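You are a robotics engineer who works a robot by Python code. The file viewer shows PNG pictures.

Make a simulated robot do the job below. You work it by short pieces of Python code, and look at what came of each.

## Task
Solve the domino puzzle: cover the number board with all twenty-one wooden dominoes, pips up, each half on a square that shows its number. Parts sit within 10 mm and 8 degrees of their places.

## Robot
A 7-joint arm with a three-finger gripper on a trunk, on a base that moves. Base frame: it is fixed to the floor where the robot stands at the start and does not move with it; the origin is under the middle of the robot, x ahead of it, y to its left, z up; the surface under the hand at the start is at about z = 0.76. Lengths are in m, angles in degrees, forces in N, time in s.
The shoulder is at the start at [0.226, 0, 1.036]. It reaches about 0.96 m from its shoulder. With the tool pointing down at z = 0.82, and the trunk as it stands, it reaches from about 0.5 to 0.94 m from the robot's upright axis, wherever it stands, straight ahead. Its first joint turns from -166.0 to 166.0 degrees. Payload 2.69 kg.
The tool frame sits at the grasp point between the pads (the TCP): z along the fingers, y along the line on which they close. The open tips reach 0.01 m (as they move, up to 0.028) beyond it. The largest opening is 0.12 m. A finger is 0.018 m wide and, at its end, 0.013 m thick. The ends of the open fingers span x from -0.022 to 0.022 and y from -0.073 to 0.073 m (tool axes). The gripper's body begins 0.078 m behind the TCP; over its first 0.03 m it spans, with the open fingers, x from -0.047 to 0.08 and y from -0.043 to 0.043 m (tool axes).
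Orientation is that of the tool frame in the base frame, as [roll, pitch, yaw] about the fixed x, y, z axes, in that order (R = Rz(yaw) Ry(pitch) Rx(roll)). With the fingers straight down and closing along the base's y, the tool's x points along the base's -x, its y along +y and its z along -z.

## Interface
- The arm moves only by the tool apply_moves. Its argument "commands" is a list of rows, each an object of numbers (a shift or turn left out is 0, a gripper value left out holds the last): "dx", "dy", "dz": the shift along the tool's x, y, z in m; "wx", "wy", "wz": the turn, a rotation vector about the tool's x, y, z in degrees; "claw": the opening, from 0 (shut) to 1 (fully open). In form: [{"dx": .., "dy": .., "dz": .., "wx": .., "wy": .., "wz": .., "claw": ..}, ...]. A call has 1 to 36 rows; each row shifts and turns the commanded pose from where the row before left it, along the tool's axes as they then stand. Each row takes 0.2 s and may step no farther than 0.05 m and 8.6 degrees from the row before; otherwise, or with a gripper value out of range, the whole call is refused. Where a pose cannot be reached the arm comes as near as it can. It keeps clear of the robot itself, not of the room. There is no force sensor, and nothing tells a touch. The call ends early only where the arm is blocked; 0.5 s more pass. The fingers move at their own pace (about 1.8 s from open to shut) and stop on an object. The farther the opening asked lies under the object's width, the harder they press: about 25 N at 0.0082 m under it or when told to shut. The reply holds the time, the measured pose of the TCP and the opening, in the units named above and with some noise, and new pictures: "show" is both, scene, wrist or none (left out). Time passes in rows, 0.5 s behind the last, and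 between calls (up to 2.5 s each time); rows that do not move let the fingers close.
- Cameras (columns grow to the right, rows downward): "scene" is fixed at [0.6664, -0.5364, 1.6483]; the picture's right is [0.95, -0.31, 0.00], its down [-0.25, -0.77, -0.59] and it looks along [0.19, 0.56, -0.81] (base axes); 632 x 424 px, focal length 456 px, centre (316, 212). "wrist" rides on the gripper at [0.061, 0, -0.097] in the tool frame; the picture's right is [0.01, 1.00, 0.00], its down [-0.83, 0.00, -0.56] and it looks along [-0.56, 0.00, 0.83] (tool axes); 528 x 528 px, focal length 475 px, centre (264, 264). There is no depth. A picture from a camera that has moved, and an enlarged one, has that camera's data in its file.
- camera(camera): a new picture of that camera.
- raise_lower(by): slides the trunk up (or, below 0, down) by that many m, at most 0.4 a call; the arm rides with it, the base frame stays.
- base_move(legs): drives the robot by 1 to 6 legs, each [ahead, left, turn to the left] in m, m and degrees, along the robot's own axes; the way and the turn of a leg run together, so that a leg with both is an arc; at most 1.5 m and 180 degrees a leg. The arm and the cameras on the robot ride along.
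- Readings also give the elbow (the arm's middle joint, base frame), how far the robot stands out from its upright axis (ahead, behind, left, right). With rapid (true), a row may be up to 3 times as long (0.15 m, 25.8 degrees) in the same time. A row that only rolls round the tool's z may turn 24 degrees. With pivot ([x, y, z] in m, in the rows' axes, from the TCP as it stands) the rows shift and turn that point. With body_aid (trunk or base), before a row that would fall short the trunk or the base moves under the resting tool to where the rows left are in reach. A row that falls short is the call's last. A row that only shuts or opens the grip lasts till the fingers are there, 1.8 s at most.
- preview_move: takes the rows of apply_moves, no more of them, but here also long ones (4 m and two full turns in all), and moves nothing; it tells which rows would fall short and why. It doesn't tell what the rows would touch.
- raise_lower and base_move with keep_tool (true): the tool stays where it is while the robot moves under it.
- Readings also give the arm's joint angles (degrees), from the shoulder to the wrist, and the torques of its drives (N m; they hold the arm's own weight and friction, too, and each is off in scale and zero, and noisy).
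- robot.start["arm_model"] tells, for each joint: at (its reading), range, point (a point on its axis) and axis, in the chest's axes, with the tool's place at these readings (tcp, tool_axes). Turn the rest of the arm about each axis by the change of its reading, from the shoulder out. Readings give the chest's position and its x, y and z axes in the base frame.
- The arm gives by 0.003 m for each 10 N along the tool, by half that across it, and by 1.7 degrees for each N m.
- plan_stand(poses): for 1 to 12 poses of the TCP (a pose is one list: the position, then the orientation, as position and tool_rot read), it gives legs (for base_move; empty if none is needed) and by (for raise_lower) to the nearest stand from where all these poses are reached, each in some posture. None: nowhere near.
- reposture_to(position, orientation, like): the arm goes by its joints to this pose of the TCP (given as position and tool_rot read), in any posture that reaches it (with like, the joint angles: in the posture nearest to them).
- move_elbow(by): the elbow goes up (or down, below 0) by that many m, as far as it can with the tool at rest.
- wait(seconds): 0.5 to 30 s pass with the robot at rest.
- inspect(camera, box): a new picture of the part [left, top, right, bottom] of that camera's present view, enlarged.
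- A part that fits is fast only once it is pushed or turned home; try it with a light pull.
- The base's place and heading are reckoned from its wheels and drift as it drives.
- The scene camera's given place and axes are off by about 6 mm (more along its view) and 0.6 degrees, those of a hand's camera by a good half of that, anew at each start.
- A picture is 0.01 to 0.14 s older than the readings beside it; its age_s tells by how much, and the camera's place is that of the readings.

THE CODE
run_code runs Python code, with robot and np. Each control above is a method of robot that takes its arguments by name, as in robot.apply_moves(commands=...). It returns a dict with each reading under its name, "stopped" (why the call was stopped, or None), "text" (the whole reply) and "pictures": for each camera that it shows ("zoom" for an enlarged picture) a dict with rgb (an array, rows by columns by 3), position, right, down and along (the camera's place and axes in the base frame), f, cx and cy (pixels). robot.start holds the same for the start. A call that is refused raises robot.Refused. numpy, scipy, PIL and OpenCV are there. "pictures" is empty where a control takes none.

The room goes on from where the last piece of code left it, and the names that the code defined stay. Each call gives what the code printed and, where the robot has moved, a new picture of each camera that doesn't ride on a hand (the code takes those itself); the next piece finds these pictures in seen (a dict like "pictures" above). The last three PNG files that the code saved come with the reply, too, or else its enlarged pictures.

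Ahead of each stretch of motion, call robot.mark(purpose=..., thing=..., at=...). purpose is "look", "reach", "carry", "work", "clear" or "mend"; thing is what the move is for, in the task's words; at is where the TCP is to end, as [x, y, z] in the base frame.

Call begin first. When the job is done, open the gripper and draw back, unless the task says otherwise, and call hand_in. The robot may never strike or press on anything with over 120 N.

Request:
begin()

```text
The code runs in /workdir/runs/start0.
time_s: 0.0
position: [0.5252, -0.3098, 1.0458]
tool_rot: [-180.0, -0.1, -180.0]
finger_gap: 0.1197
joint angles: [-10.9, 109.3, 66.9, 104.7, 64.5, 105.9, 78.5]
joint torques: [-0.08, 10.15, -7.93, -2.72, -0.03, 0.01, 0.22]
elbow: [0.5632, 0.0312, 1.1676]
trunk travel left (down, up): [-0.613, 0.0]
robot x, y, heading: [0.0026, -0.0018, 0.1]
stands out: [0.629, 0.306, 0.306, 0.392]
chest position: [0.1266, -0.0009, 1.0354]
chest axes: [[1.0, 0.0, 0.0], [0.0, 1.0, 0.0], [0.0, 0.0, 1.0]]
at 0 s; pictures: scene
```

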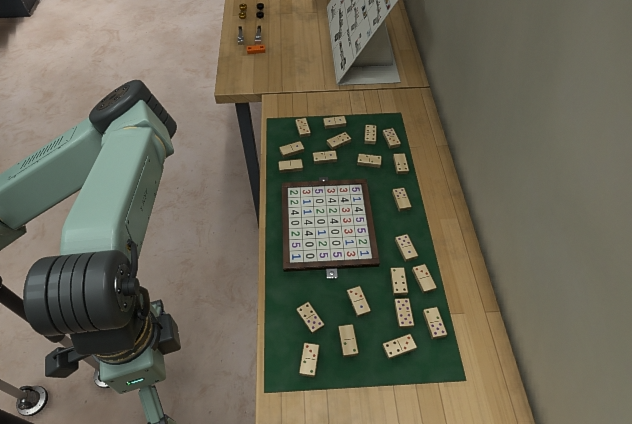

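```python
import json
from PIL import Image
s=robot.start
for k,v in s.items():
    if k!='pictures': print(k, v)
for k,p in s['pictures'].items():
    print(k,{a:b for a,b in p.items() if a!='rgb'})
r=robot.inspect(camera='scene', box=[270,170,390,285])
p=r['pictures']['zoom']; print({a:b for a,b in p.items() if a!='rgb'}, p['rgb'].shape)
zb=p
Image.fromarray(p['rgb']).save('board.png')
r=robot.camera(camera='wrist')
p=r['pictures']['wrist']; print({a:b for a,b in p.items() if a!='rgb'}, p['rgb'].shape)
Image.fromarray(p['rgb']).save('wrist.png')
print(r['text'])
```

```text
stopped None
text time_s: 0.0
position: [0.5252, -0.3098, 1.0458]
tool_rot: [-180.0, -0.1, -180.0]
finger_gap: 0.1197
joint angles: [-10.9, 109.3, 66.9, 104.7, 64.5, 105.9, 78.5]
joint torques: [-0.08, 10.15, -7.93, -2.72, -0.03, 0.01, 0.22]
elbow: [0.5632, 0.0312, 1.1676]
trunk travel left (down, up): [-0.613, 0.0]
robot x, y, heading: [0.0026, -0.0018, 0.1]
stands out: [0.629, 0.306, 0.306, 0.392]
chest position: [0.1266, -0.0009, 1.0354]
chest axes: [[1.0, 0.0, 0.0], [0.0, 1.0, 0.0], [0.0, 0.0, 1.0]]
time_s 0.0
position [0.5252, -0.3098, 1.0458]
tool_rot [-180.0, -0.1, -180.0]
finger_gap 0.1197
joint angles [-10.9, 109.3, 66.9, 104.7, 64.5, 105.9, 78.5]
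joint torques [-0.08, 10.15, -7.93, -2.72, -0.03, 0.01, 0.22]
elbow [0.5632, 0.0312, 1.1676]
trunk travel left (down, up) [-0.613, 0.0]
robot x, y, heading [0.0026, -0.0018, 0.1]
stands out [0.629, 0.306, 0.306, 0.392]
chest position [0.1266, -0.0009, 1.0354]
chest axes [[1.0, 0.0, 0.0], [0.0, 1.0, 0.0], [0.0, 0.0, 1.0]]
arm_model {'at': [-10.86, 109.3, 66.89, 104.69, 64.52, 105.92, 78.53], 'range': [[-164.0, 164.0], [-66.0, 124.0], [-147.0, 147.0], [2.0, 147.0], [-164.0, 164.0], [-115.0, 115.0], [-172.0, 172.0]], 'point': [[0.1, 0.0, 0.1], [0.1, 0.0, 0.0], [0.2001, 0.0192, 0.0357], [0.4353, 0.0313, 0.132], [0.4454, -0.0795, 0.1783], [0.3987, -0.3102, 0.2455], [0.3987, -0.3103, 0.1755]], 'axis': [[0.0, 0.0, -1.0], [0.1884, -0.9821, 0.0], [0.9269, 0.1778, 0.3305], [0.3725, -0.3282, -0.8681], [-0.1907, -0.9425, 0.2745], [0.9801, -0.1983, 0.0], [0.0, -0.0002, -1.0]], 'slides': [False, False, False, False, False, False, False], 'tcp': [0.3987, -0.3103, 0.0101], 'tool_axes': [[-1.0, -0.0005, 0.0], [-0.0005, 1.0, -0.0002], [0.0, -0.0002, -1.0]]}
scene {'position': array([ 0.6664, -0.5364,  1.6483]), 'right': array([ 0.95  , -0.3123,  0.    ]), 'down': array([-0.2516, -0.7651, -0.5927]), 'along': array([ 0.1851,  0.5631, -0.8054]), 'f': 456.3, 'cx': 316.0, 'cy': 212.0, 'age_s': 0.129}
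wrist {'position': array([ 0.4637, -0.3109,  1.1438]), 'right': array([-0.0059,  1.    ,  0.001 ]), 'down': array([0.8308, 0.0043, 0.5565]), 'along': array([ 0.5565,  0.0041, -0.8308]), 'f': 474.6, 'cx': 264.0, 'cy': 264.0, 'age_s': 0.132}
{'position': array([ 0.6664, -0.5364,  1.6483]), 'right': array([ 0.95  , -0.3123,  0.    ]), 'down': array([-0.2516, -0.7651, -0.5927]), 'along': array([ 0.1851,  0.5631, -0.8054]), 'f': 1682.2, 'cx': 264.4, 'cy': 154.9, 'age_s': 0.129} (424, 632, 3)
{'position': array([ 0.4637, -0.3109,  1.1438]), 'right': array([-0.0059,  1.    ,  0.001 ]), 'down': array([0.8308, 0.0043, 0.5565]), 'along': array([ 0.5565,  0.0041, -0.8308]), 'f': 474.6, 'cx': 264.0, 'cy': 264.0, 'age_s': 0.132} (528, 528, 3)
taken
at 0 s; pictures: board.png, wrist.png
```

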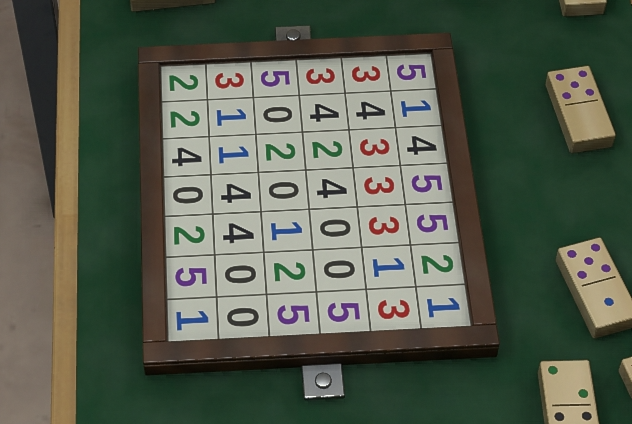

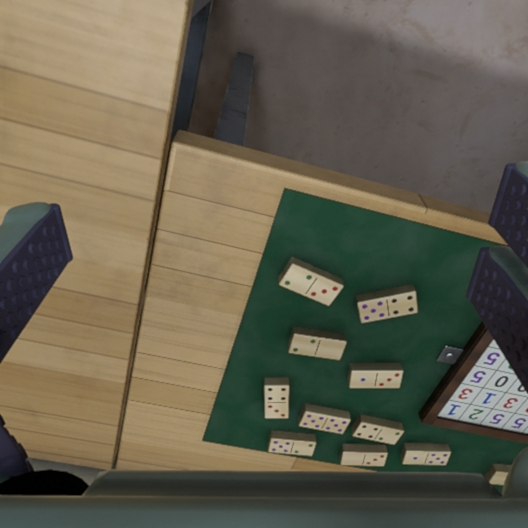

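```python
Z={}
def zoom(name,box,cam='scene'):
    r=robot.inspect(camera=cam, box=box)
    p=r['pictures']['zoom']; Z[name]=p
    Image.fromarray(p['rgb']).save(name+'.png')
    return p
zoom('far',[270,105,420,205])
zoom('near',[285,275,455,388])
zoom('mid',[350,180,470,300])
```

```text
at 0 s; pictures: far.png, near.png, mid.png
```

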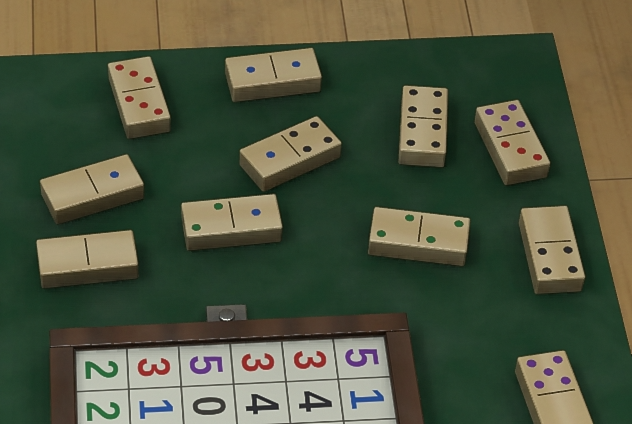

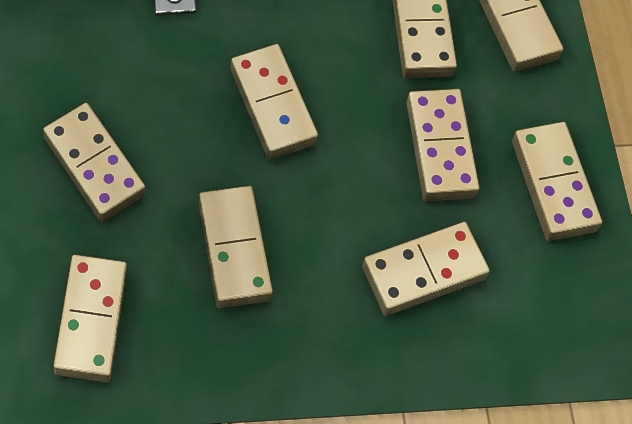

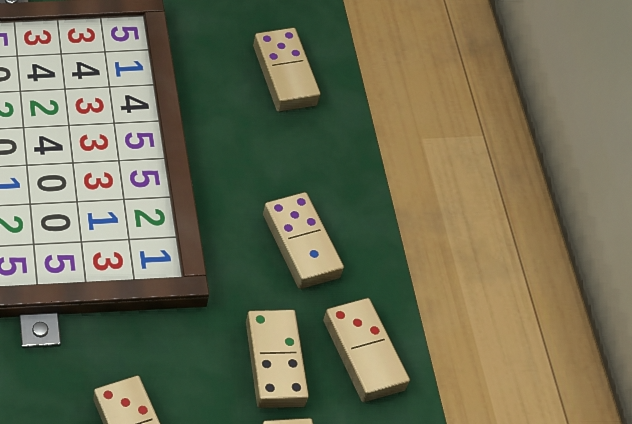

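```python
zoom('stand',[220,0,420,110])
zoom('wr1',[250,240,480,480],'wrist')
zoom('wr2',[400,290,528,450],'wrist')
```

```text
at 0 s; pictures: stand.png, wr1.png, wr2.png
```

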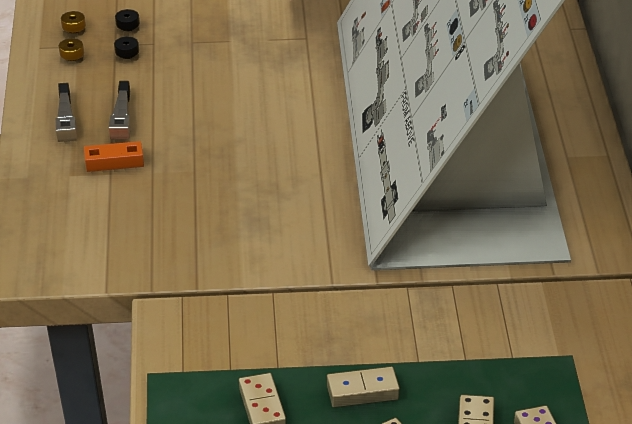

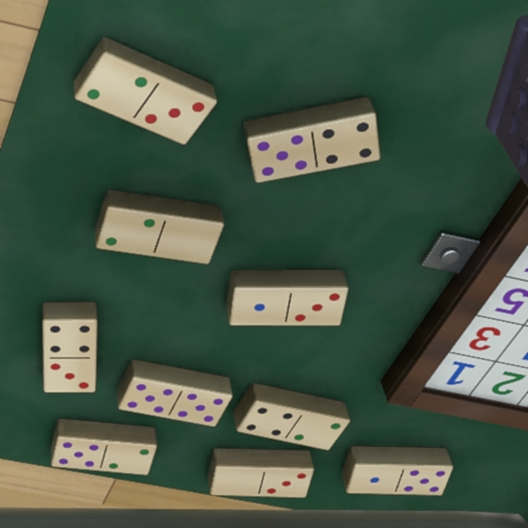

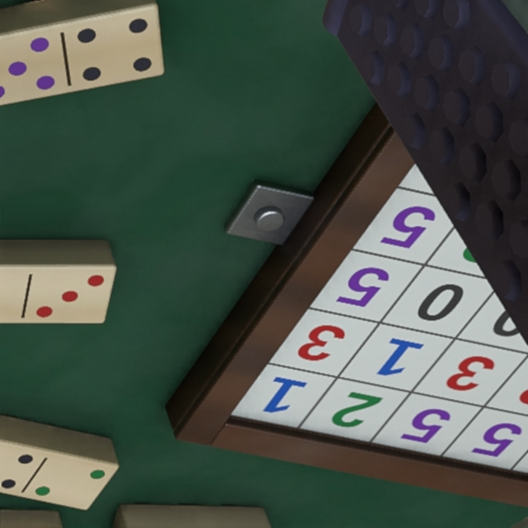

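```python
B=np.array([[2,3,5,3,3,5],[2,1,0,4,4,1],[4,1,2,2,3,4],[0,4,0,4,3,5],[2,4,1,0,3,5],[5,0,2,0,1,2],[1,0,5,5,3,1]])
sols=[]
def solve(cov,used,cur):
    free=np.argwhere(~cov)
    if len(free)==0: sols.append(list(cur)); return
    r,c=free[0]
    for dr,dc in((0,1),(1,0)):
        r2,c2=r+dr,c+dc
        if r2<7 and c2<6 and not cov[r2,c2]:
            k=tuple(sorted((int(B[r,c]),int(B[r2,c2]))))
            if k in used: continue
            cov[r,c]=cov[r2,c2]=True; used.add(k); cur.append((k,(int(r),int(c)),(int(r2),int(c2))))
            solve(cov,used,cur)
            cov[r,c]=cov[r2,c2]=False; used.remove(k); cur.pop()
solve(np.zeros((7,6),bool),set(),[])
print(len(sols))
for s_ in sols:
    G=[['']*6 for _ in range(7)]
    for k,a,b in s_:
        G[a[0]][a[1]]=G[b[0]][b[1]]='%d%d'%k
    print('\n'.join(' '.join(g) for g in G)); print()
def ray(p,u,v):
    d=p['along']+p['right']*(u-p['cx'])/p['f']+p['down']*(v-p['cy'])/p['f']
    return np.array(p['position']),d/np.linalg.norm(d)
def onz(p,u,v,z):
    o,d=ray(p,u,v); return o+d*(z-o[2])/d[2]
def proj(p,X):
    X=np.asarray(X)-p['position']
    return np.stack([p['cx']+p['f']*(X@p['right'])/(X@p['along']),p['cy']+p['f']*(X@p['down'])/(X@p['along'])],-1)
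def tri(obs):
    A=np.zeros((3,3));b=np.zeros(3)
    for p,u,v in obs:
        o,d=ray(p,u,v);M=np.eye(3)-np.outer(d,d);A+=M;b+=M@o
    X=np.linalg.solve(A,b)
    return X,[float(np.linalg.norm(np.cross(X-ray(p,u,v)[0],ray(p,u,v)[1]))) for p,u,v in obs]
for uv in[(161,64),(432,53),(470,326),(168,341)]: print(onz(zb,*uv,0.765))
print('pip1 of 1-3',tri([(Z['near'],284.5,119.5),(Z['wr1'],259.5,307)]))
print('pip of 2-3',tri([(Z['near'],99,360),(Z['wr1'],93.5,94)]))
print('pip of 1-5',tri([(Z['mid'],314,254),(Z['wr1'],375,480)]))
print('screw',tri([(zb,323,380),(Z['wr2'],270,218)]))
print('grid x',tri([(zb,416.5,285),(Z['wr2'],326,375)]))
for n,uv in [('far',(273,66)),('far',(513,133)),('far',(553,241)),('far',(87,252)),('far',(139,90)),('near',(91,313)),('near',(559,175)),('mid',(368,344)),('mid',(288,63))]:
    X=onz(Z[n],*uv,0.775); print(n,uv,X.round(3),np.hypot(*X[:2]).round(3))
for uv in [(262,94),(428,89),(256,424),(535,424)]: print('table',onz(s['pictures']['scene'],*uv,0.76))
```

```text
1
23 23 05 34 35 35
24 11 05 34 14 14
24 11 22 22 33 45
02 44 04 04 33 45
02 44 12 03 03 25
15 00 12 01 01 25
15 00 55 55 13 13

[0.82664431 0.17588367 0.765     ]
[1.00501764 0.12746242 0.765     ]
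[ 0.94762751 -0.0801915   0.765     ]
[ 0.77068083 -0.03301873  0.765     ]
pip1 of 1-3 (array([ 0.88238219, -0.18717702,  0.7627261 ]), [0.00637275501865245, 0.006372755018652514])
pip of 2-3 (array([ 0.74143417, -0.28104382,  0.76621266]), [0.005159700380649782, 0.005159700380649648])
pip of 1-5 (array([ 1.03529933, -0.09695731,  0.76153931]), [0.006918282032334795, 0.006918282032334713])
screw (array([ 0.8526836 , -0.08908568,  0.75364949]), [0.006764451783936125, 0.006764451783936027])
grid x (array([ 0.92863707, -0.05026879,  0.75928163]), [0.009354096947181725, 0.009354096947181886])
far (273, 66) [1.016 0.359 0.775] 1.078
far (513, 133) [1.141 0.252 0.775] 1.169
far (553, 241) [1.127 0.158 0.775] 1.138
far (87, 252) [0.853 0.239 0.775] 0.885
far (139, 90) [0.925 0.365 0.775] 0.994
near (91, 313) [ 0.746 -0.254  0.775] 0.788
near (559, 175) [ 1.01  -0.262  0.775] 1.044
mid (368, 344) [ 1.035 -0.165  0.775] 1.048
mid (288, 63) [1.079 0.049 0.775] 1.08
table [0.85402124 0.55048651 0.76      ]
table [1.33520754 0.41663847 0.76      ]
table [ 0.61978702 -0.3319949   0.76      ]
table [ 1.09720941 -0.48894122  0.76      ]
at 0 s; pictures: none, as the robot has not moved
```

```python
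zoom('fl',[0,190,100,290],'wrist')
zoom('fr',[400,150,528,320],'wrist')
zoom('grip',[80,330,220,424])
```

```text
at 0 s; pictures: fl.png, fr.png, grip.png
```

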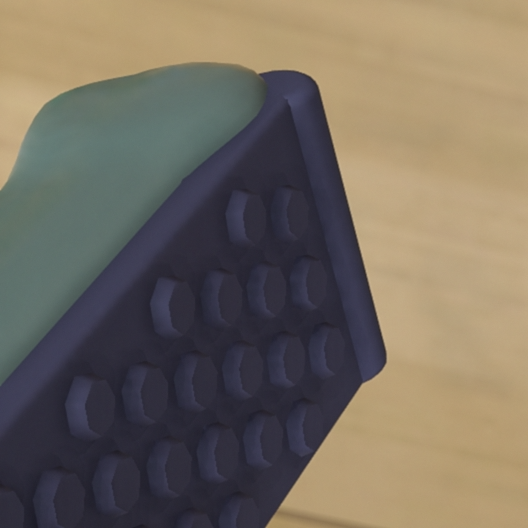

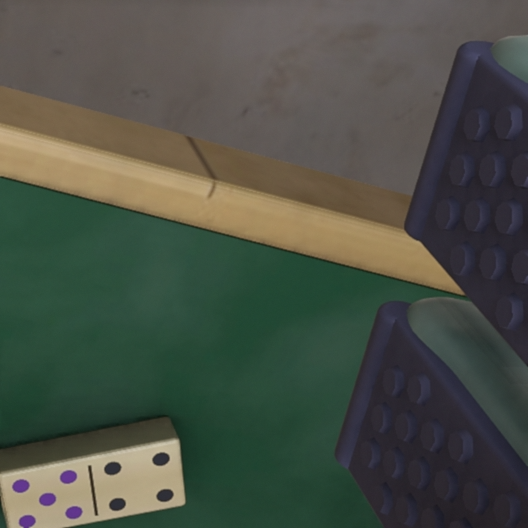

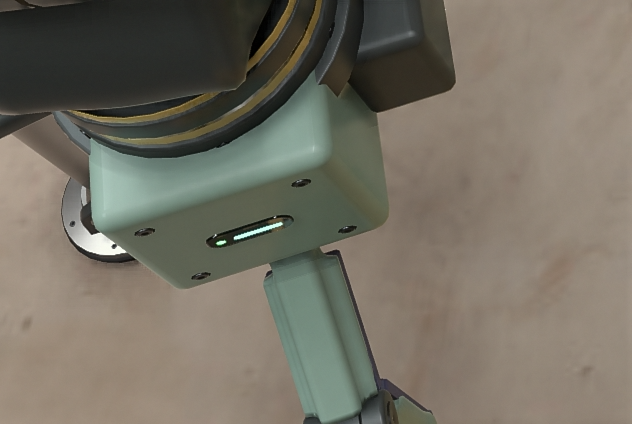

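```python
import cv2
raw={'33':('far',(134,73),(144,105)),'11':('far',(250,69),(296,64)),'14':('far',(270,155),(311,137)),'44':('far',(425,101),(424,134)),
'35':('far',(521,151),(505,118)),'01':('far',(69,187),(114,175)),'12':('far',(256,212),(207,217)),'22':('far',(395,225),(445,231)),
'04':('far',(548,224),(557,260)),'00':('far',(62,254),(112,249)),'05':('mid',(293,79),(281,46)),'15':('mid',(314,254),(295,215)),
'24':('mid',(275,330),(281,375)),'03':('mid',(378,367),(358,323)),'45':('near',(79,135),(109,179)),'13':('near',(284,119),(264,72)),
'55':('near',(440,113),(449,165)),'25':('near',(549,149),(568,202)),'02':('near',(231,214),(240,269)),'23':('near',(86,342),(95,284)),'34':('near',(453,254),(401,273))}
ZT=0.772
D0={}
for k,(n,a,b) in raw.items():
    A=onz(Z[n],*a,ZT);Bb=onz(Z[n],*b,ZT)
    c=(A+Bb)/2; th=np.arctan2(*(Bb-A)[[1,0]])
    D0[k]=[c[0],c[1],th]  # th: direction from first digit's half to second digit's half
    print(k,c.round(4),round(np.degrees(th),1),round(np.linalg.norm(Bb-A),4))
sc=s['pictures']['scene']
SZ={}
for k,(x,y,th) in D0.items():
    u,v=proj(sc,[x,y,ZT])
    l=min(max(u-52.5,0),632-105);t=min(max(v-35,0),424-70)
    SZ[k]=robot.inspect(camera='scene',box=[l,t,l+105,t+70])['pictures']['zoom']
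def rect(p,c,th,z,hx=0.04,hy=0.025,res=0.0002,ex=None,ey=None):
    xs=np.arange(-hx,hx+res/2,res);ys=np.arange(hy,-hy-res/2,-res)
    if ex is None:
        ex=np.array([np.cos(th),np.sin(th),0]);ey=np.array([-np.sin(th),np.cos(th),0])
    X=np.array([c[0],c[1],z])+xs[None,:,None]*ex+ys[:,None,None]*ey
    uv=proj(p,X).astype(np.float32)-0.5
    return cv2.remap(p['rgb'],uv[...,0],uv[...,1],cv2.INTER_LINEAR),xs,ys
ims=[rect(SZ[k],D0[k][:2],D0[k][2],ZT,res=0.00025)[0] for k in D0]
M=np.vstack([np.hstack(ims[i*3:i*3+3]) for i in range(7)])
Image.fromarray(M).save('m.png'); print(M.shape)
Image.fromarray(SZ['23']['rgb']).save('a.png')
zoom('bc',[275,225,380,295])
```

```text
33 [0.9262 0.3692 0.772 ] -95.1 0.0312
11 [1.0171 0.3619 0.772 ] -9.2 0.031
14 [1.0029 0.2885 0.772 ] 13.0 0.0313
44 [1.0944 0.2859 0.772 ] -113.5 0.0306
35 [1.1426 0.2536 0.772 ] 85.5 0.0309
01 [0.8729 0.2985 0.772 ] 2.3 0.03
12 [0.9475 0.2435 0.772 ] 169.7 0.0309
22 [1.0546 0.1963 0.772 ] -27.6 0.031
04 [1.1277 0.16   0.772 ] -103.9 0.03
00 [0.8533 0.2418 0.772 ] -10.5 0.0308
05 [1.0803 0.0522 0.772 ] 81.7 0.0294
15 [ 1.0325 -0.0792  0.772 ] 88.3 0.0306
24 [ 0.9813 -0.1513  0.772 ] -107.6 0.0306
03 [ 1.0356 -0.1637  0.772 ] 86.6 0.0312
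45 [ 0.7739 -0.172   0.772 ] -75.2 0.0306
13 [ 0.8811 -0.1686  0.772 ] 90.4 0.0303
55 [ 0.9611 -0.2223  0.772 ] -105.5 0.0308
25 [ 1.0111 -0.2612  0.772 ] -97.7 0.031
02 [ 0.8309 -0.2409  0.772 ] -101.5 0.0303
23 [ 0.746  -0.2532  0.772 ] 63.5 0.0305
34 [ 0.9227 -0.2838  0.772 ] -178.5 0.0304
(1407, 963, 3)
at 0 s; pictures: m.png, a.png, bc.png
```

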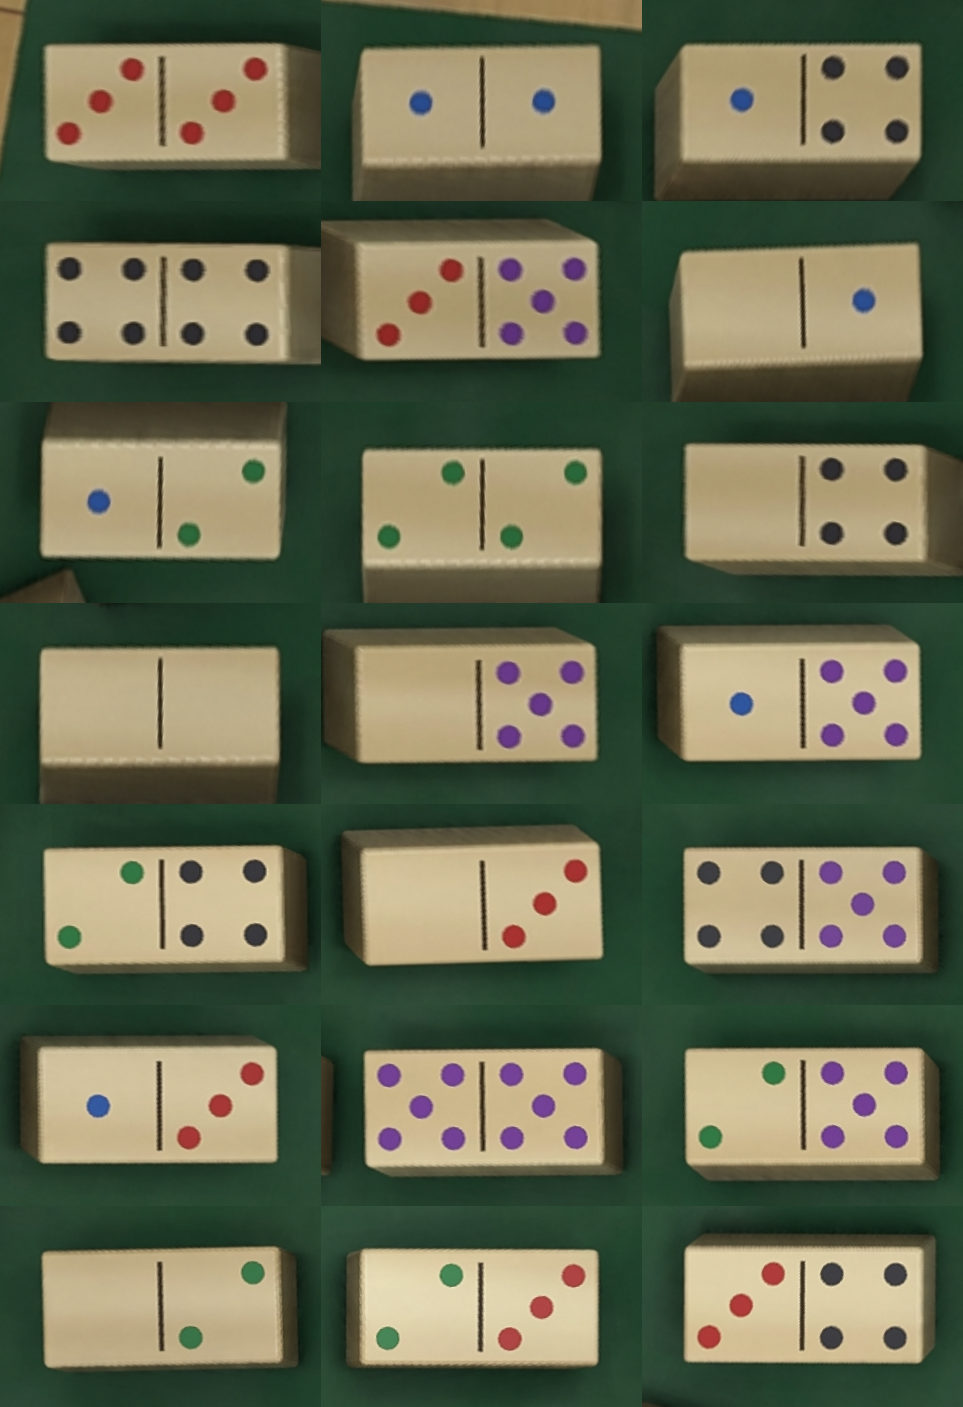

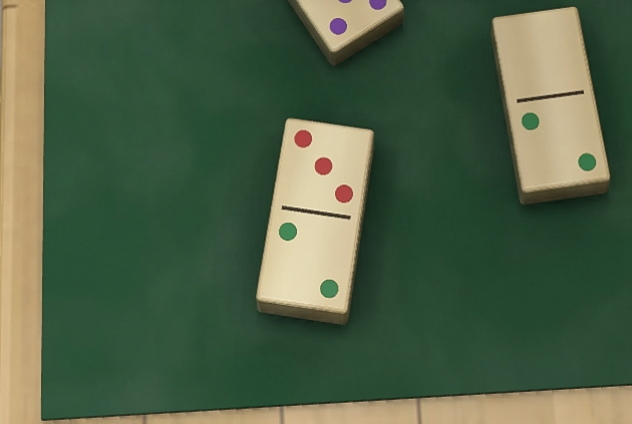

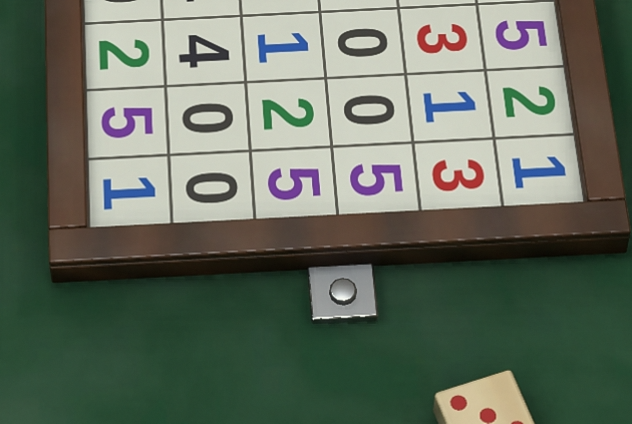

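```python
lib=r'''
import numpy as np, cv2
from PIL import Image, ImageDraw
from scipy.spatial.transform import Rotation as Rot
from scipy.optimize import least_squares
PA,PB,PC,PR=0.01535,0.008,0.0112,0.0029
def pips(k):
    out=[]
    for sgn,n in((-1,int(k[0])),(1,int(k[1]))):
        pat={0:[],1:[(0,0)],2:[(-1,-1),(1,1)],3:[(-1,-1),(0,0),(1,1)],4:[(-1,-1),(1,1),(-1,1),(1,-1)],5:[(-1,-1),(1,1),(-1,1),(1,-1),(0,0)]}[n]
        out+=[(sgn*PA+i*PB,j*PB) for i,j in pat]
    return np.array(out).reshape(-1,2)
def Rz(t): return np.array([[np.cos(t),-np.sin(t),0],[np.sin(t),np.cos(t),0],[0,0,1.]])
def rectR(p,o,R,hx,hy,res):
    nx=int(round(hx/res));ny=int(round(hy/res))
    xs=np.arange(-nx,nx+1)*res;ys=np.arange(ny,-ny-1,-1)*res
    X=np.asarray(o)+xs[None,:,None]*R[:,0]+ys[:,None,None]*R[:,1]
    uv=proj(p,X).astype(np.float32)-0.5
    im=cv2.remap(p['rgb'],uv[...,0],uv[...,1],cv2.INTER_LINEAR,borderMode=cv2.BORDER_CONSTANT,borderValue=(0,0,0))
    return im,xs,ys
def templ(k,res,hx=0.034,hy=0.019,L=0.0594,W=0.029):
    nx=int(round(hx/res));ny=int(round(hy/res))
    xs=np.arange(-nx,nx+1)*res;ys=np.arange(ny,-ny-1,-1)*res
    X,Y=np.meshgrid(xs,ys)
    T=np.ones_like(X)
    for a,b in pips(k): T[(X-a)**2+(Y-b)**2<PR**2]=0.25
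    T[(abs(X)<0.0006)&(abs(Y)<PC)]=0.25
    T[(abs(X)>L/2)|(abs(Y)>W/2)]=0.5
    return cv2.GaussianBlur(T.astype(np.float32),(0,0),1.0)
def coarse(p,k,o,R,search=0.012,angs=(0,),inner=False):
    res=0.0004;best=None
    T=templ(k,res,0.028,0.0132) if inner else templ(k,res,0.032,0.017)
    for a in angs:
        R2=R@Rz(np.radians(a))
        im,xs,ys=rectR(p,o,R2,(T.shape[1]//2)*res+search,(T.shape[0]//2)*res+search,res)
        g=im.astype(np.float32); g=0.4*g[...,0]+0.6*g[...,1]
        m=cv2.matchTemplate(g,T,cv2.TM_CCOEFF_NORMED)
        i,j=np.unravel_index(m.argmax(),m.shape)
        dx=xs[j+T.shape[1]//2];dy=ys[i+T.shape[0]//2]
        if best is None or m.max()>best[0]: best=(float(m.max()),o+R2@[dx,dy,0],R2)
    return best
def dom_feats(p,k,o,R):
    """list of (local xy, uv) for pips and the two ends of the centre line"""
    res=0.0002
    im,xs,ys=rectR(p,o,R,0.034,0.019,res); im=im.astype(np.float32)
    g=0.4*im[...,0]+0.6*im[...,1]
    X,Y=np.meshgrid(xs,ys);out=[]
    for a,b in pips(k):
        ca,cb=a,b;ok=True
        for it in range(4):
            r=np.hypot(X-ca,Y-cb)
            ring=(r>0.0039)&(r<0.0046);core=r<0.0018
            A=np.c_[np.ones(ring.sum()),X[ring]-ca,Y[ring]-cb]
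            co=np.linalg.lstsq(A,g[ring],rcond=None)[0]
            bg=co[0]+co[1]*(X-ca)+co[2]*(Y-cb) if it>1 else np.full_like(g,np.median(g[ring]))
            fg=np.median(g[core]/np.maximum(bg[core],1))
            if fg>0.8 or np.median(g[ring])<40: ok=False;break
            w=np.clip(((1-g/np.maximum(bg,1))/(1-fg)-0.25)/0.5,0,1)*(r<0.0042)
            if w.sum()<10: ok=False;break
            ca=(w*X).sum()/w.sum();cb=(w*Y).sum()/w.sum()
        if ok:
            area=w.sum()*res**2/(np.pi*PR**2)
            sd=np.std(g[ring]-bg[ring])/np.mean(g[ring])
            if 0.7<area<1.35 and sd<0.12 and np.hypot(ca-a,cb-b)<0.0025:
                out.append(((a,b),proj(p,o+R@[ca,cb,0])))
    # centre line
    cols=abs(xs)<0.0033;pts=[]
    for y0 in np.arange(-0.009,0.0091,0.002):
        rows=abs(ys-y0)<0.001
        pr=g[rows][:,cols].mean(0);bg=np.percentile(pr,75)
        if bg<40: continue
        d=1-pr/bg
        if d.max()<0.12: continue
        w=np.clip(d-0.35*d.max(),0,None);pts.append((y0,(w*xs[cols]).sum()/w.sum()))
    if len(pts)>=8:
        pts=np.array(pts);co=np.polyfit(pts[:,0],pts[:,1],1)
        if np.std(np.polyval(co,pts[:,0])-pts[:,1])<0.0002:
            dx=X-np.polyval(co,Y)
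            on=(g*(abs(dx)<0.0006)).sum(1)/np.maximum((abs(dx)<0.0006).sum(1),1)
            m=(abs(dx)>0.0018)&(abs(dx)<0.003)
            off=(g*m).sum(1)/np.maximum(m.sum(1),1)
            d=1-on/np.maximum(off,1)
            for sg in(1,-1):
                lv=np.median(d[(sg*ys>0.005)&(sg*ys<0.009)])
                sel=(sg*ys>0.0085)&(sg*ys<0.0137)
                ye=(sg*ys[sel]).min()-res/2+np.clip((d[sel]/lv-0.2)/0.6,0,1).sum()*res
                if abs(ye-PC)<0.002:
                    out.append(((0,sg*PC),proj(p,o+R@[np.polyval(co,sg*ye),sg*ye,0])))
    return out
def fit_plane(p,feats,o,R):
    loc=np.array([f[0] for f in feats]);uv=np.array([f[1] for f in feats])
    n=R[:,2];P=[]
    for u,v in uv:
        oo,d=ray(p,u,v);X=oo+d*((o-oo)@n)/(d@n);P.append((R.T@(X-o))[:2])
    P=np.array(P);a=loc-loc.mean(0);b=P-P.mean(0)
    t=np.arctan2((a[:,0]*b[:,1]-a[:,1]*b[:,0]).sum(),(a*b).sum())
    R2=Rz(t)[:2,:2];c=P.mean(0)-R2@loc.mean(0)
    scale=((a@R2.T)*b).sum()/(a*a).sum()
    res=P-(loc@R2.T+c)
    return o+R@[c[0],c[1],0],R@Rz(t),float(np.sqrt((res**2).mean())),float(scale),(P-c)@R2
def find_dom(p,k,o,R,search=0.004,angs=(-3,0,3),inner=False):
    sc_,o,R=coarse(p,k,np.asarray(o,float),R,search,angs,inner)
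    for it in range(3):
        f=dom_feats(p,k,o,R)
        if len(f)<2: return None
        o,R,rms,scale,P=fit_plane(p,f,o,R)
    return dict(o=o,R=R,th=np.arctan2(R[1,0],R[0,0]),rms=rms,scale=scale,f=f,score=sc_,P=P)
def grid_feats(p,o,R,pitch,skip=None,tol=0.003):
    """board frame: origin at the centre, x along columns (6), y against rows (7)"""
    out=[];res=0.0002
    for i in range(1,7):
        for j in range(1,6):
            if skip and skip(i,j): continue
            loc=np.array([(j-3)*pitch,(3.5-i)*pitch,0]);c=o+R@loc;ok=True
            if (c-p['position'])@p['along']<0.03: continue
            for it in range(3):
                im,xs,ys=rectR(p,c,R,0.0044,0.0044,res)
                if (im.sum(2)==0).any(): ok=False;break
                g=im.astype(np.float32).mean(2);d=[]
                bg=np.percentile(g,70)
                for pr,ax in((g.mean(0),xs),(g.mean(1),ys)):
                    dd=1-pr/np.percentile(pr,70)
                    if dd.max()<0.08: ok=False;break
                    m=ax[dd.argmax()]
                    w=np.clip(dd-0.35*dd.max(),0,None)*(abs(ax-m)<0.0016);d.append((w*ax).sum()/w.sum())
                if not ok: break
                c=c+R@[d[0],d[1],0]
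            if not ok: continue
            X,Y=np.meshgrid(xs,ys);q=(abs(X)>0.0018)&(abs(Y)>0.0018)&(np.minimum(abs(X),abs(Y))<0.003)
            col=im[q].astype(float).mean(0)
            if g[q].std()/g[q].mean()>0.07 or col.min()<70 or col[2]/col[0]<0.8: continue
            if np.linalg.norm(c-(o+R@loc))>tol: continue
            out.append((((j-3),(3.5-i)),proj(p,c)))
    return out
'''
open('lib.py','w').write(lib); exec(lib)
SD={}
allP=[]
for k,(x,y,th) in D0.items():
    r=find_dom(SZ[k],k,[x,y,ZT],Rz(th))
    SD[k]=r
    print(k,r['o'].round(4),round(np.degrees(r['th']),2),len(r['f']),len(pips(k))+2,'rms %.2f'%(r['rms']*1e3),'scale %.4f'%r['scale'],round(r['score'],2))
    allP+=[(f[0],P) for f,P in zip(r['f'],r['P'])]
from collections import defaultdict
dd=defaultdict(list)
for l,P in allP: dd[(round(abs(l[0]),5),round(abs(l[1]),5))].append(abs(P))
for k_,v in dd.items(): print(k_,np.mean(v,0).round(5),len(v))
cs=np.array([onz(zb,*uv,0.762) for uv in[(161,64),(432,53),(470,326),(168,341)]])
bo=cs.mean(0); bth=np.arctan2(*(cs[1]-cs[0]+cs[2]-cs[3])[[1,0]])
gf=grid_feats(zb,bo,Rz(bth),0.0308,tol=0.004)
r=fit_plane(zb,[(np.array(a)*0.0308,b) for a,b in gf],bo,Rz(bth))
print(len(gf),r[0],np.degrees(np.arctan2(r[1][1,0],r[1][0,0])),r[2],r[3]*0.0308)
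SB=dict(o=r[0],R=r[1],f=gf)
im,_,_=rectR(zb,r[0],r[1],0.125,0.145,0.0003);Image.fromarray(im).save('m.png')
```

```text
33 [0.926  0.3689 0.772 ] -94.81 8 8 rms 0.03 scale 1.0004 0.88
11 [1.0173 0.3615 0.772 ] -8.63 4 4 rms 0.05 scale 1.0018 0.92
14 [1.0031 0.2888 0.772 ] 13.0 7 7 rms 0.04 scale 1.0013 0.92
44 [1.0941 0.2853 0.772 ] -113.98 10 10 rms 0.05 scale 1.0027 0.91
35 [1.1428 0.2537 0.772 ] 86.18 10 10 rms 0.05 scale 1.0009 0.87
01 [0.8729 0.2982 0.772 ] 4.08 3 3 rms 0.04 scale 1.0018 0.94
12 [0.9476 0.2435 0.772 ] 169.09 5 5 rms 0.07 scale 1.0013 0.92
22 [1.0546 0.1957 0.772 ] -27.55 6 6 rms 0.05 scale 1.0012 0.9
04 [1.1281 0.1601 0.772 ] -104.12 6 6 rms 0.04 scale 1.0012 0.93
00 [0.8533 0.2419 0.772 ] -10.58 2 2 rms 0.04 scale 1.0053 0.97
05 [1.0807 0.0516 0.772 ] 82.38 7 7 rms 0.03 scale 0.9997 0.92
15 [ 1.0325 -0.0791  0.772 ] 88.73 8 8 rms 0.04 scale 0.9970 0.92
24 [ 0.9813 -0.1516  0.772 ] -106.82 8 8 rms 0.05 scale 0.9965 0.92
03 [ 1.0359 -0.1632  0.772 ] 88.23 5 5 rms 0.04 scale 0.9966 0.9
45 [ 0.7738 -0.1717  0.772 ] -75.08 11 11 rms 0.08 scale 0.9937 0.9
13 [ 0.8812 -0.1688  0.772 ] 90.55 6 6 rms 0.05 scale 0.9956 0.92
55 [ 0.9608 -0.2224  0.772 ] -105.0 12 12 rms 0.05 scale 0.9960 0.89
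25 [ 1.0113 -0.2613  0.772 ] -97.54 9 9 rms 0.06 scale 0.9956 0.9
02 [ 0.8309 -0.2409  0.772 ] -100.3 4 4 rms 0.06 scale 0.9947 0.91
23 [ 0.746  -0.2535  0.772 ] 63.23 7 7 rms 0.08 scale 0.9931 0.89
34 [ 0.9228 -0.284   0.772 ] -178.82 9 9 rms 0.06 scale 0.9955 0.91
(np.float64(0.02335), np.float64(0.008)) [0.02329 0.00796] 42
(np.float64(0.01535), np.float64(0.0)) [1.532e-02 2.000e-05] 21
(np.float64(0.00735), np.float64(0.008)) [0.00736 0.00797] 42
(0, 0.0112) [3.000e-05 1.122e-02] 42
30 [0.88781336 0.04829376 0.762     ] -14.889199519715103 0.0002309608316422297 0.030918125061050496
at 0 s; pictures: m.png
```

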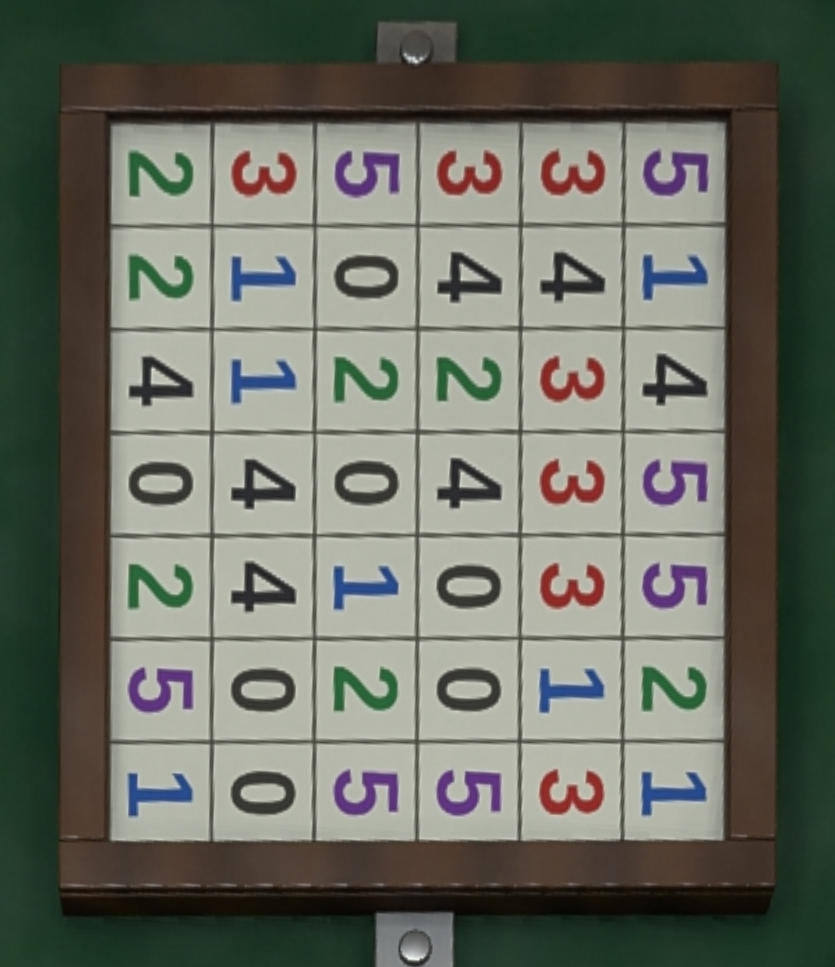

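```python
for i in range(4):
    r=robot.camera(camera='wrist');p=r['pictures']['wrist']
    print(r.keys() if i==0 else '',p['position'],p['right'],p['along'],p['age_s'])
for k in ['23','33','00','35']:
    im,xs,ys=rectR(SZ[k],SD[k]['o'],SD[k]['R'],0.05,0.035,0.0001)
    g=im.astype(float)[...,0]
    px=g[abs(ys)<0.004].mean(0); py=g[:,(abs(xs)>0.002)&(abs(xs)<0.004)].mean(1)
    cam=SD[k]['R'].T@(SZ[k]['position']-SD[k]['o'])
    def edges(pr,ax,lo):
        d=np.gradient(cv2.GaussianBlur(pr.reshape(1,-1),(0,0),2).ravel())
        return [(round(ax[i]*1e3,1),round(d[i],1)) for i in range(1,len(d)-1) if abs(d[i])>1.5 and abs(d[i])>=abs(d[i-1]) and abs(d[i])>abs(d[i+1]) and abs(ax[i])>lo]
    print(k,'tan',(cam[:2]/cam[2]).round(3),'\n x',[(float(a),float(b)) for a,b in edges(px,xs,0.027)],'\n y',[(float(a),float(b)) for a,b in edges(py,ys,0.012)])
poses=[[*SD[k]['o'][:2],0.80,180,0,180] for k in ['35','25','23','33','00','34','11','04']]+[[0.8,0.07,0.81,180,0,180],[0.8,0.07,0.90,180,0,180]]
try:
    print(robot.plan_stand(poses=[[float(x) for x in p] for p in poses])['text'])
except Exception as e: print(e)
zoom('c1',[275,170,325,204]);zoom('c2',[340,240,390,274])
```

```text
dict_keys(['stopped', 'text', 'taken', 'pictures']) [ 0.4637 -0.3109  1.1438] [-0.0059  1.      0.001 ] [ 0.5565  0.0041 -0.8308] 0.132
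 [ 0.4637 -0.3109  1.1438] [-0.0059  1.      0.001 ] [ 0.5565  0.0041 -0.8308] 0.132
 [ 0.4637 -0.3109  1.1438] [-0.0059  1.      0.001 ] [ 0.5565  0.0041 -0.8308] 0.132
 [ 0.4637 -0.3109  1.1438] [-0.0059  1.      0.001 ] [ 0.5565  0.0041 -0.8308] 0.132
23 tan [-0.329 -0.064] 
 x [(-33.6, 6.6), (-30.2, 11.2), (-28.9, 4.2), (29.4, -20.7)] 
 y [(14.4, 20.4), (-13.5, -4.5), (-14.5, -12.6)]
33 tan [ 1.054 -0.209] 
 x [(-38.2, -6.5), (-29.1, 9.9), (30.6, -5.0), (31.4, -4.8), (43.2, -3.8)] 
 y [(14.3, 15.0), (-14.8, -8.9), (-17.1, -7.0)]
00 tan [-0.047 -0.912] 
 x [(-30.1, 16.0), (29.8, -14.2)] 
 y [(13.8, 12.2), (-15.0, -5.8), (-15.7, -5.6), (-26.2, -3.3)]
35 tan [-0.936  0.482] 
 x [(-41.7, 3.8), (-31.3, 4.6), (-30.5, 4.1), (29.1, -10.4)] 
 y [(20.7, 5.9), (15.3, 6.7), (-14.1, -14.7)]
legs: [[0.375, 0.075, 0.0]]
by: -0.2
at 0 s; pictures: scene, c1.png, c2.png
```

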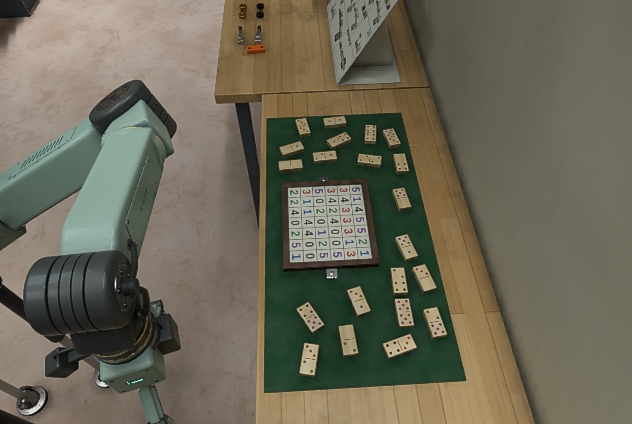

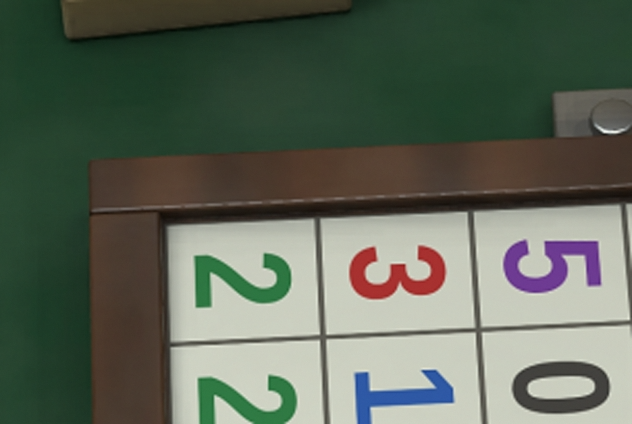

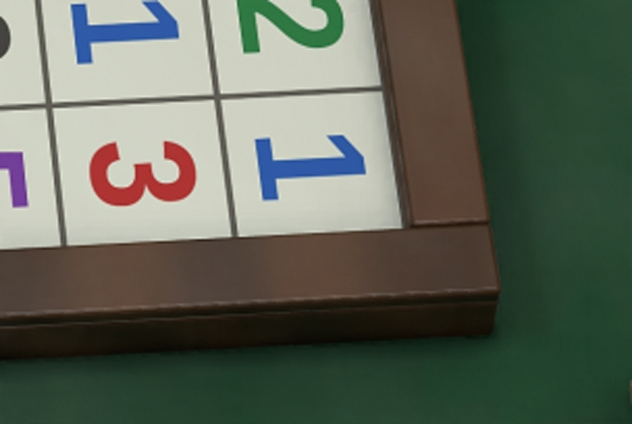

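```python
lib2=r'''
def Rtool(psi):
    """fingers straight down, tool x pointing along heading psi"""
    return np.array([[np.cos(psi),np.sin(psi),0],[np.sin(psi),-np.cos(psi),0],[0,0,-1.]])
def rows_from(P0,R0,poses):
    rows=[]
    for P,R,claw in poses:
        d=R0.T@(P-P0);w=np.degrees(Rot.from_matrix(R0.T@R).as_rotvec())
        row=dict(dx=float(d[0]),dy=float(d[1]),dz=float(d[2]),wx=float(w[0]),wy=float(w[1]),wz=float(w[2]))
        if claw is not None: row['claw']=float(claw)
        rows.append(row);P0,R0=P,R
    return rows
def wrap(a): return (a+np.pi)%(2*np.pi)-np.pi
'''
exec(lib2)
P0=np.array(s['position']);R0=Rtool(np.pi)
for off in [np.array([0.29,0.15,0])]:
  for k in ['35','25','23','33','04','11','b']:
    T=(np.array([0.79,0.06,0.86]) if k=='b' else np.array([*SD[k]['o'][:2],0.79]))-off
    rows=rows_from(P0,R0,[(np.array([0.65,-0.1,0.88]),R0,None),(T+[0,0,0.06],R0,None),(T,R0,None)])
    r=robot.preview_move(commands=rows);print(k,T.round(3),r['text'])
print({k:v for k,v in r.items() if k!='text'})
```

```text
35 [0.853 0.104 0.79 ] every row is in reach
25 [ 0.721 -0.411  0.79 ] every row is in reach
23 [ 0.456 -0.403  0.79 ] every row is in reach
33 [0.636 0.219 0.79 ] every row is in reach
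04 [0.838 0.01  0.79 ] every row is in reach
11 [0.727 0.211 0.79 ] every row is in reach
b [ 0.5  -0.09  0.86] every row is in reach
{'stopped': None, 'every row is in reach': '', 'pictures': {}}
at 0 s; pictures: scene
```

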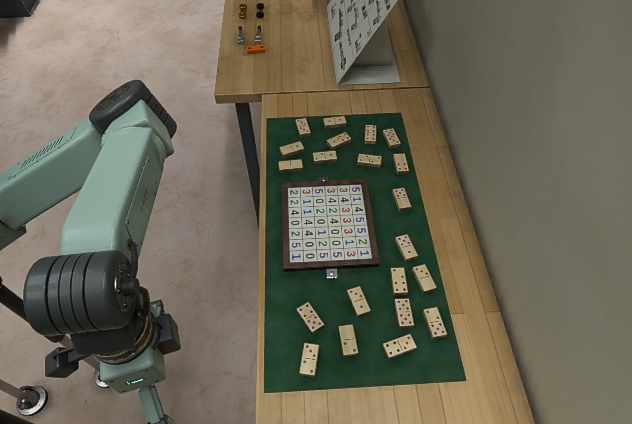

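```python
import random
TG={}
for kk,a,b in sols[0]:
    k='%d%d'%kk
    if B[a]!=kk[0]: a,b=b,a
    la=np.array([a[1]-2.5,3-a[0]]);lb=np.array([b[1]-2.5,3-b[0]])
    TG[k]=dict(cells=(a,b),c=(la+lb)/2,th=np.arctan2(*(lb-la)[[1,0]]),H=a[0]==b[0])
own={c:k for k in TG for c in TG[k]['cells']}
for k,t in TG.items():
    t['side']={own[(r+dr,c+dc)] for r,c in t['cells'] for dr,dc in([(1,0),(-1,0)] if t['H'] else [(0,1),(0,-1)]) if (r+dr,c+dc) in own}
bth=np.arctan2(SB['R'][1,0],SB['R'][0,0])
sh=np.array([0.275+0.226,0.15])
def psirange(xy):
    v=xy-sh;az=np.degrees(np.arctan2(v[1],v[0]));al=np.degrees(np.arccos(min(np.linalg.norm(v)/0.723,1)))
    return az-0.25*al-165,az-al+165
OPT={}
for k,t in TG.items():
    txy=(SB['o']+SB['R']@[*(t['c']*0.0309),0])[:2]
    lo,hi=psirange(SD[k]['o'][:2]);lo2,hi2=psirange(txy)
    th0=np.degrees(SD[k]['th']);th1=np.degrees(t['th']+bth);o=[]
    for m in range(-3,4):
        for n in range(-3,4):
            a=th0+180*m;b=th1+180*n
            if (k[0]==k[1] or (m-n)%2==0) and lo<a<hi and lo2<b<hi2 and abs(a-b)<200: o.append((round(a,1),round(b,1)))
    OPT[k]=o;print(k,(round(lo),round(hi)),(round(lo2),round(hi2)),[(float(a),float(b)) for a,b in o])
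```

```text
23 (-236, 57) (-180, 105) []
05 (-184, 120) (-183, 104) [(-97.6, -104.9), (82.4, 75.1)]
34 (-219, 86) (-183, 107) [(-178.8, -104.9), (1.2, 75.1)]
35 (-162, 148) (-181, 112) [(86.2, -14.9)]
24 (-207, 95) (-187, 95) [(-106.8, -104.9), (73.2, 75.1)]
11 (-153, 148) (-187, 97) [(-8.6, -104.9), (-8.6, 75.1)]
14 (-161, 137) (-185, 108) []
22 (-170, 130) (-189, 98) [(-27.5, -14.9)]
33 (-150, 144) (-191, 100) [(-94.8, -104.9), (-94.8, 75.1), (85.2, -104.9), (85.2, 75.1)]
45 (-228, 61) (-190, 103) [(-75.1, -104.9)]
02 (-226, 70) (-198, 84) [(-100.3, -104.9)]
44 (-160, 145) (-197, 87) [(-114.0, -104.9), (-114.0, 75.1), (66.0, -104.9), (66.0, 75.1)]
04 (-172, 136) (-194, 94) [(-104.1, -14.9)]
12 (-166, 126) (-201, 86) [(-10.9, 75.1)]
03 (-203, 104) (-197, 93) [(-91.8, -194.9), (88.2, -14.9)]
25 (-210, 101) (-197, 96) [(-97.5, 75.1), (82.5, -104.9)]
15 (-198, 105) (-209, 74) [(-91.3, -104.9)]
00 (-165, 120) (-207, 78) [(-10.6, -104.9), (-10.6, 75.1)]
01 (-157, 130) (-201, 89) [(4.1, -14.9)]
55 (-213, 91) (-207, 82) [(-105.0, -194.9), (-105.0, -14.9), (75.0, -14.9)]
13 (-217, 78) (-203, 90) [(-89.4, -14.9)]
at 0 s; pictures: none, as the robot has not moved
```

```python
OPT['23']=[(-116.8,-194.9)];OPT['14']=[(-167.0,-14.9)]
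OPT['03']=[(88.2,-14.9),(-91.8,-194.9)]
keys=list(TG)
def cost(order,ret=False):
    drops=[k for i,k in enumerate(order) if TG[k]['side']&set(order[:i])]
    st={-180.0:(0,[])}
    for k in order:
        new={}
        for a,b in OPT[k]:
            c,pth=min(((c+max(abs(a-pp),50)+max(abs(a-b),50)+(25 if b<-190 else 0),pth) for pp,(c,pth) in st.items()),key=lambda x:x[0])
            if b not in new or c<new[b][0]: new[b]=(c,pth+[(k,float(a),float(b))])
        st=new
    c,pth=min(st.values(),key=lambda x:x[0])
    c+=150*len(drops)+300*np.linalg.norm(SD[order[0]]['o'][:2]-[0.85,-0.16])+sum(200 for k in order[:4] if k in drops)
    return (c,pth,drops) if ret else c
best=None;random.seed(1)
for rep in range(4):
    o=keys[:];random.shuffle(o);c=cost(o)
    for it in range(15000):
        Tm=60*(1-it/15000)+1;o2=o[:];i,j=random.randrange(21),random.randrange(21)
        if random.random()<.5: o2.insert(j,o2.pop(i))
        else: o2[i],o2[j]=o2[j],o2[i]
        c2=cost(o2)
        if c2<c or random.random()<np.exp((c-c2)/Tm): o,c=o2,c2
        if best is None or c<best[0]: best=(c,o[:])
    print(rep,c,best[0])
c,PLAN,drops=cost(best[1],True);print(PLAN,drops,len(drops))
W0=[robot.start['pictures']['wrist'],Z['wr1'],Z['wr2']]
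robot.mark(purpose='reach',thing='the dominoes and the number board',at=[0.80,-0.16,1.046])
r=robot.base_move(legs=[[0.275,0.15,0]]);print(r['text'])
last=r
p=robot.camera(camera='wrist')['pictures']['wrist'];print({a:b for a,b in p.items() if a!='rgb'})
Image.fromarray(p['rgb']).save('w.png');w1=p
```

```text
0 4019.2402861226333 4015.239688487266
1 4010.4396884872667 4010.4396884872667
2 4010.439688487266 4010.439688487266
3 4026.539688487266 4010.439688487266
[('13', -89.4, -14.9), ('22', -27.5, -14.9), ('34', 1.2, 75.1), ('55', 75.0, -14.9), ('45', -75.1, -104.9), ('02', -100.3, -104.9), ('25', -97.5, 75.1), ('35', 86.2, -14.9), ('12', -10.9, 75.1), ('03', 88.2, -14.9), ('15', -91.3, -104.9), ('23', -116.8, -194.9), ('14', -167.0, -14.9), ('00', -10.6, -104.9), ('44', -114.0, -104.9), ('05', -97.6, -104.9), ('24', -106.8, -104.9), ('33', -94.8, -104.9), ('04', -104.1, -14.9), ('01', 4.1, -14.9), ('11', -8.6, 75.1)] ['14', '00', '44', '05', '33', '04', '01', '11'] 8
time_s: 2.3
position: [0.7983, -0.163, 1.047]
tool_rot: [-180.0, -0.1, 179.9]
finger_gap: 0.1197
joint angles: [-10.9, 109.3, 66.9, 104.7, 64.5, 105.9, 78.5]
joint torques: [-0.27, 10.33, -7.58, -2.78, 0.05, 0.14, 0.21]
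elbow: [0.836, 0.1805, 1.1669]
trunk travel left (down, up): [-0.613, 0.0]
robot x, y, heading: [0.2747, 0.1493, 0.1]
stands out: [0.629, 0.306, 0.306, 0.392]
chest position: [0.4013, 0.1493, 1.0354]
chest axes: [[1.0, -0.002, 0.0002], [0.002, 1.0, 0.0002], [-0.0002, -0.0002, 1.0]]
{'position': array([ 0.7366, -0.1634,  1.1439]), 'right': array([-3.1e-03,  1.0e+00, -8.0e-04]), 'down': array([0.8319, 0.003 , 0.5551]), 'along': array([ 0.5551,  0.0011, -0.8319]), 'f': 474.6, 'cx': 264.0, 'cy': 264.0, 'age_s': 0.116}
at 2 s; pictures: scene, w.png
```

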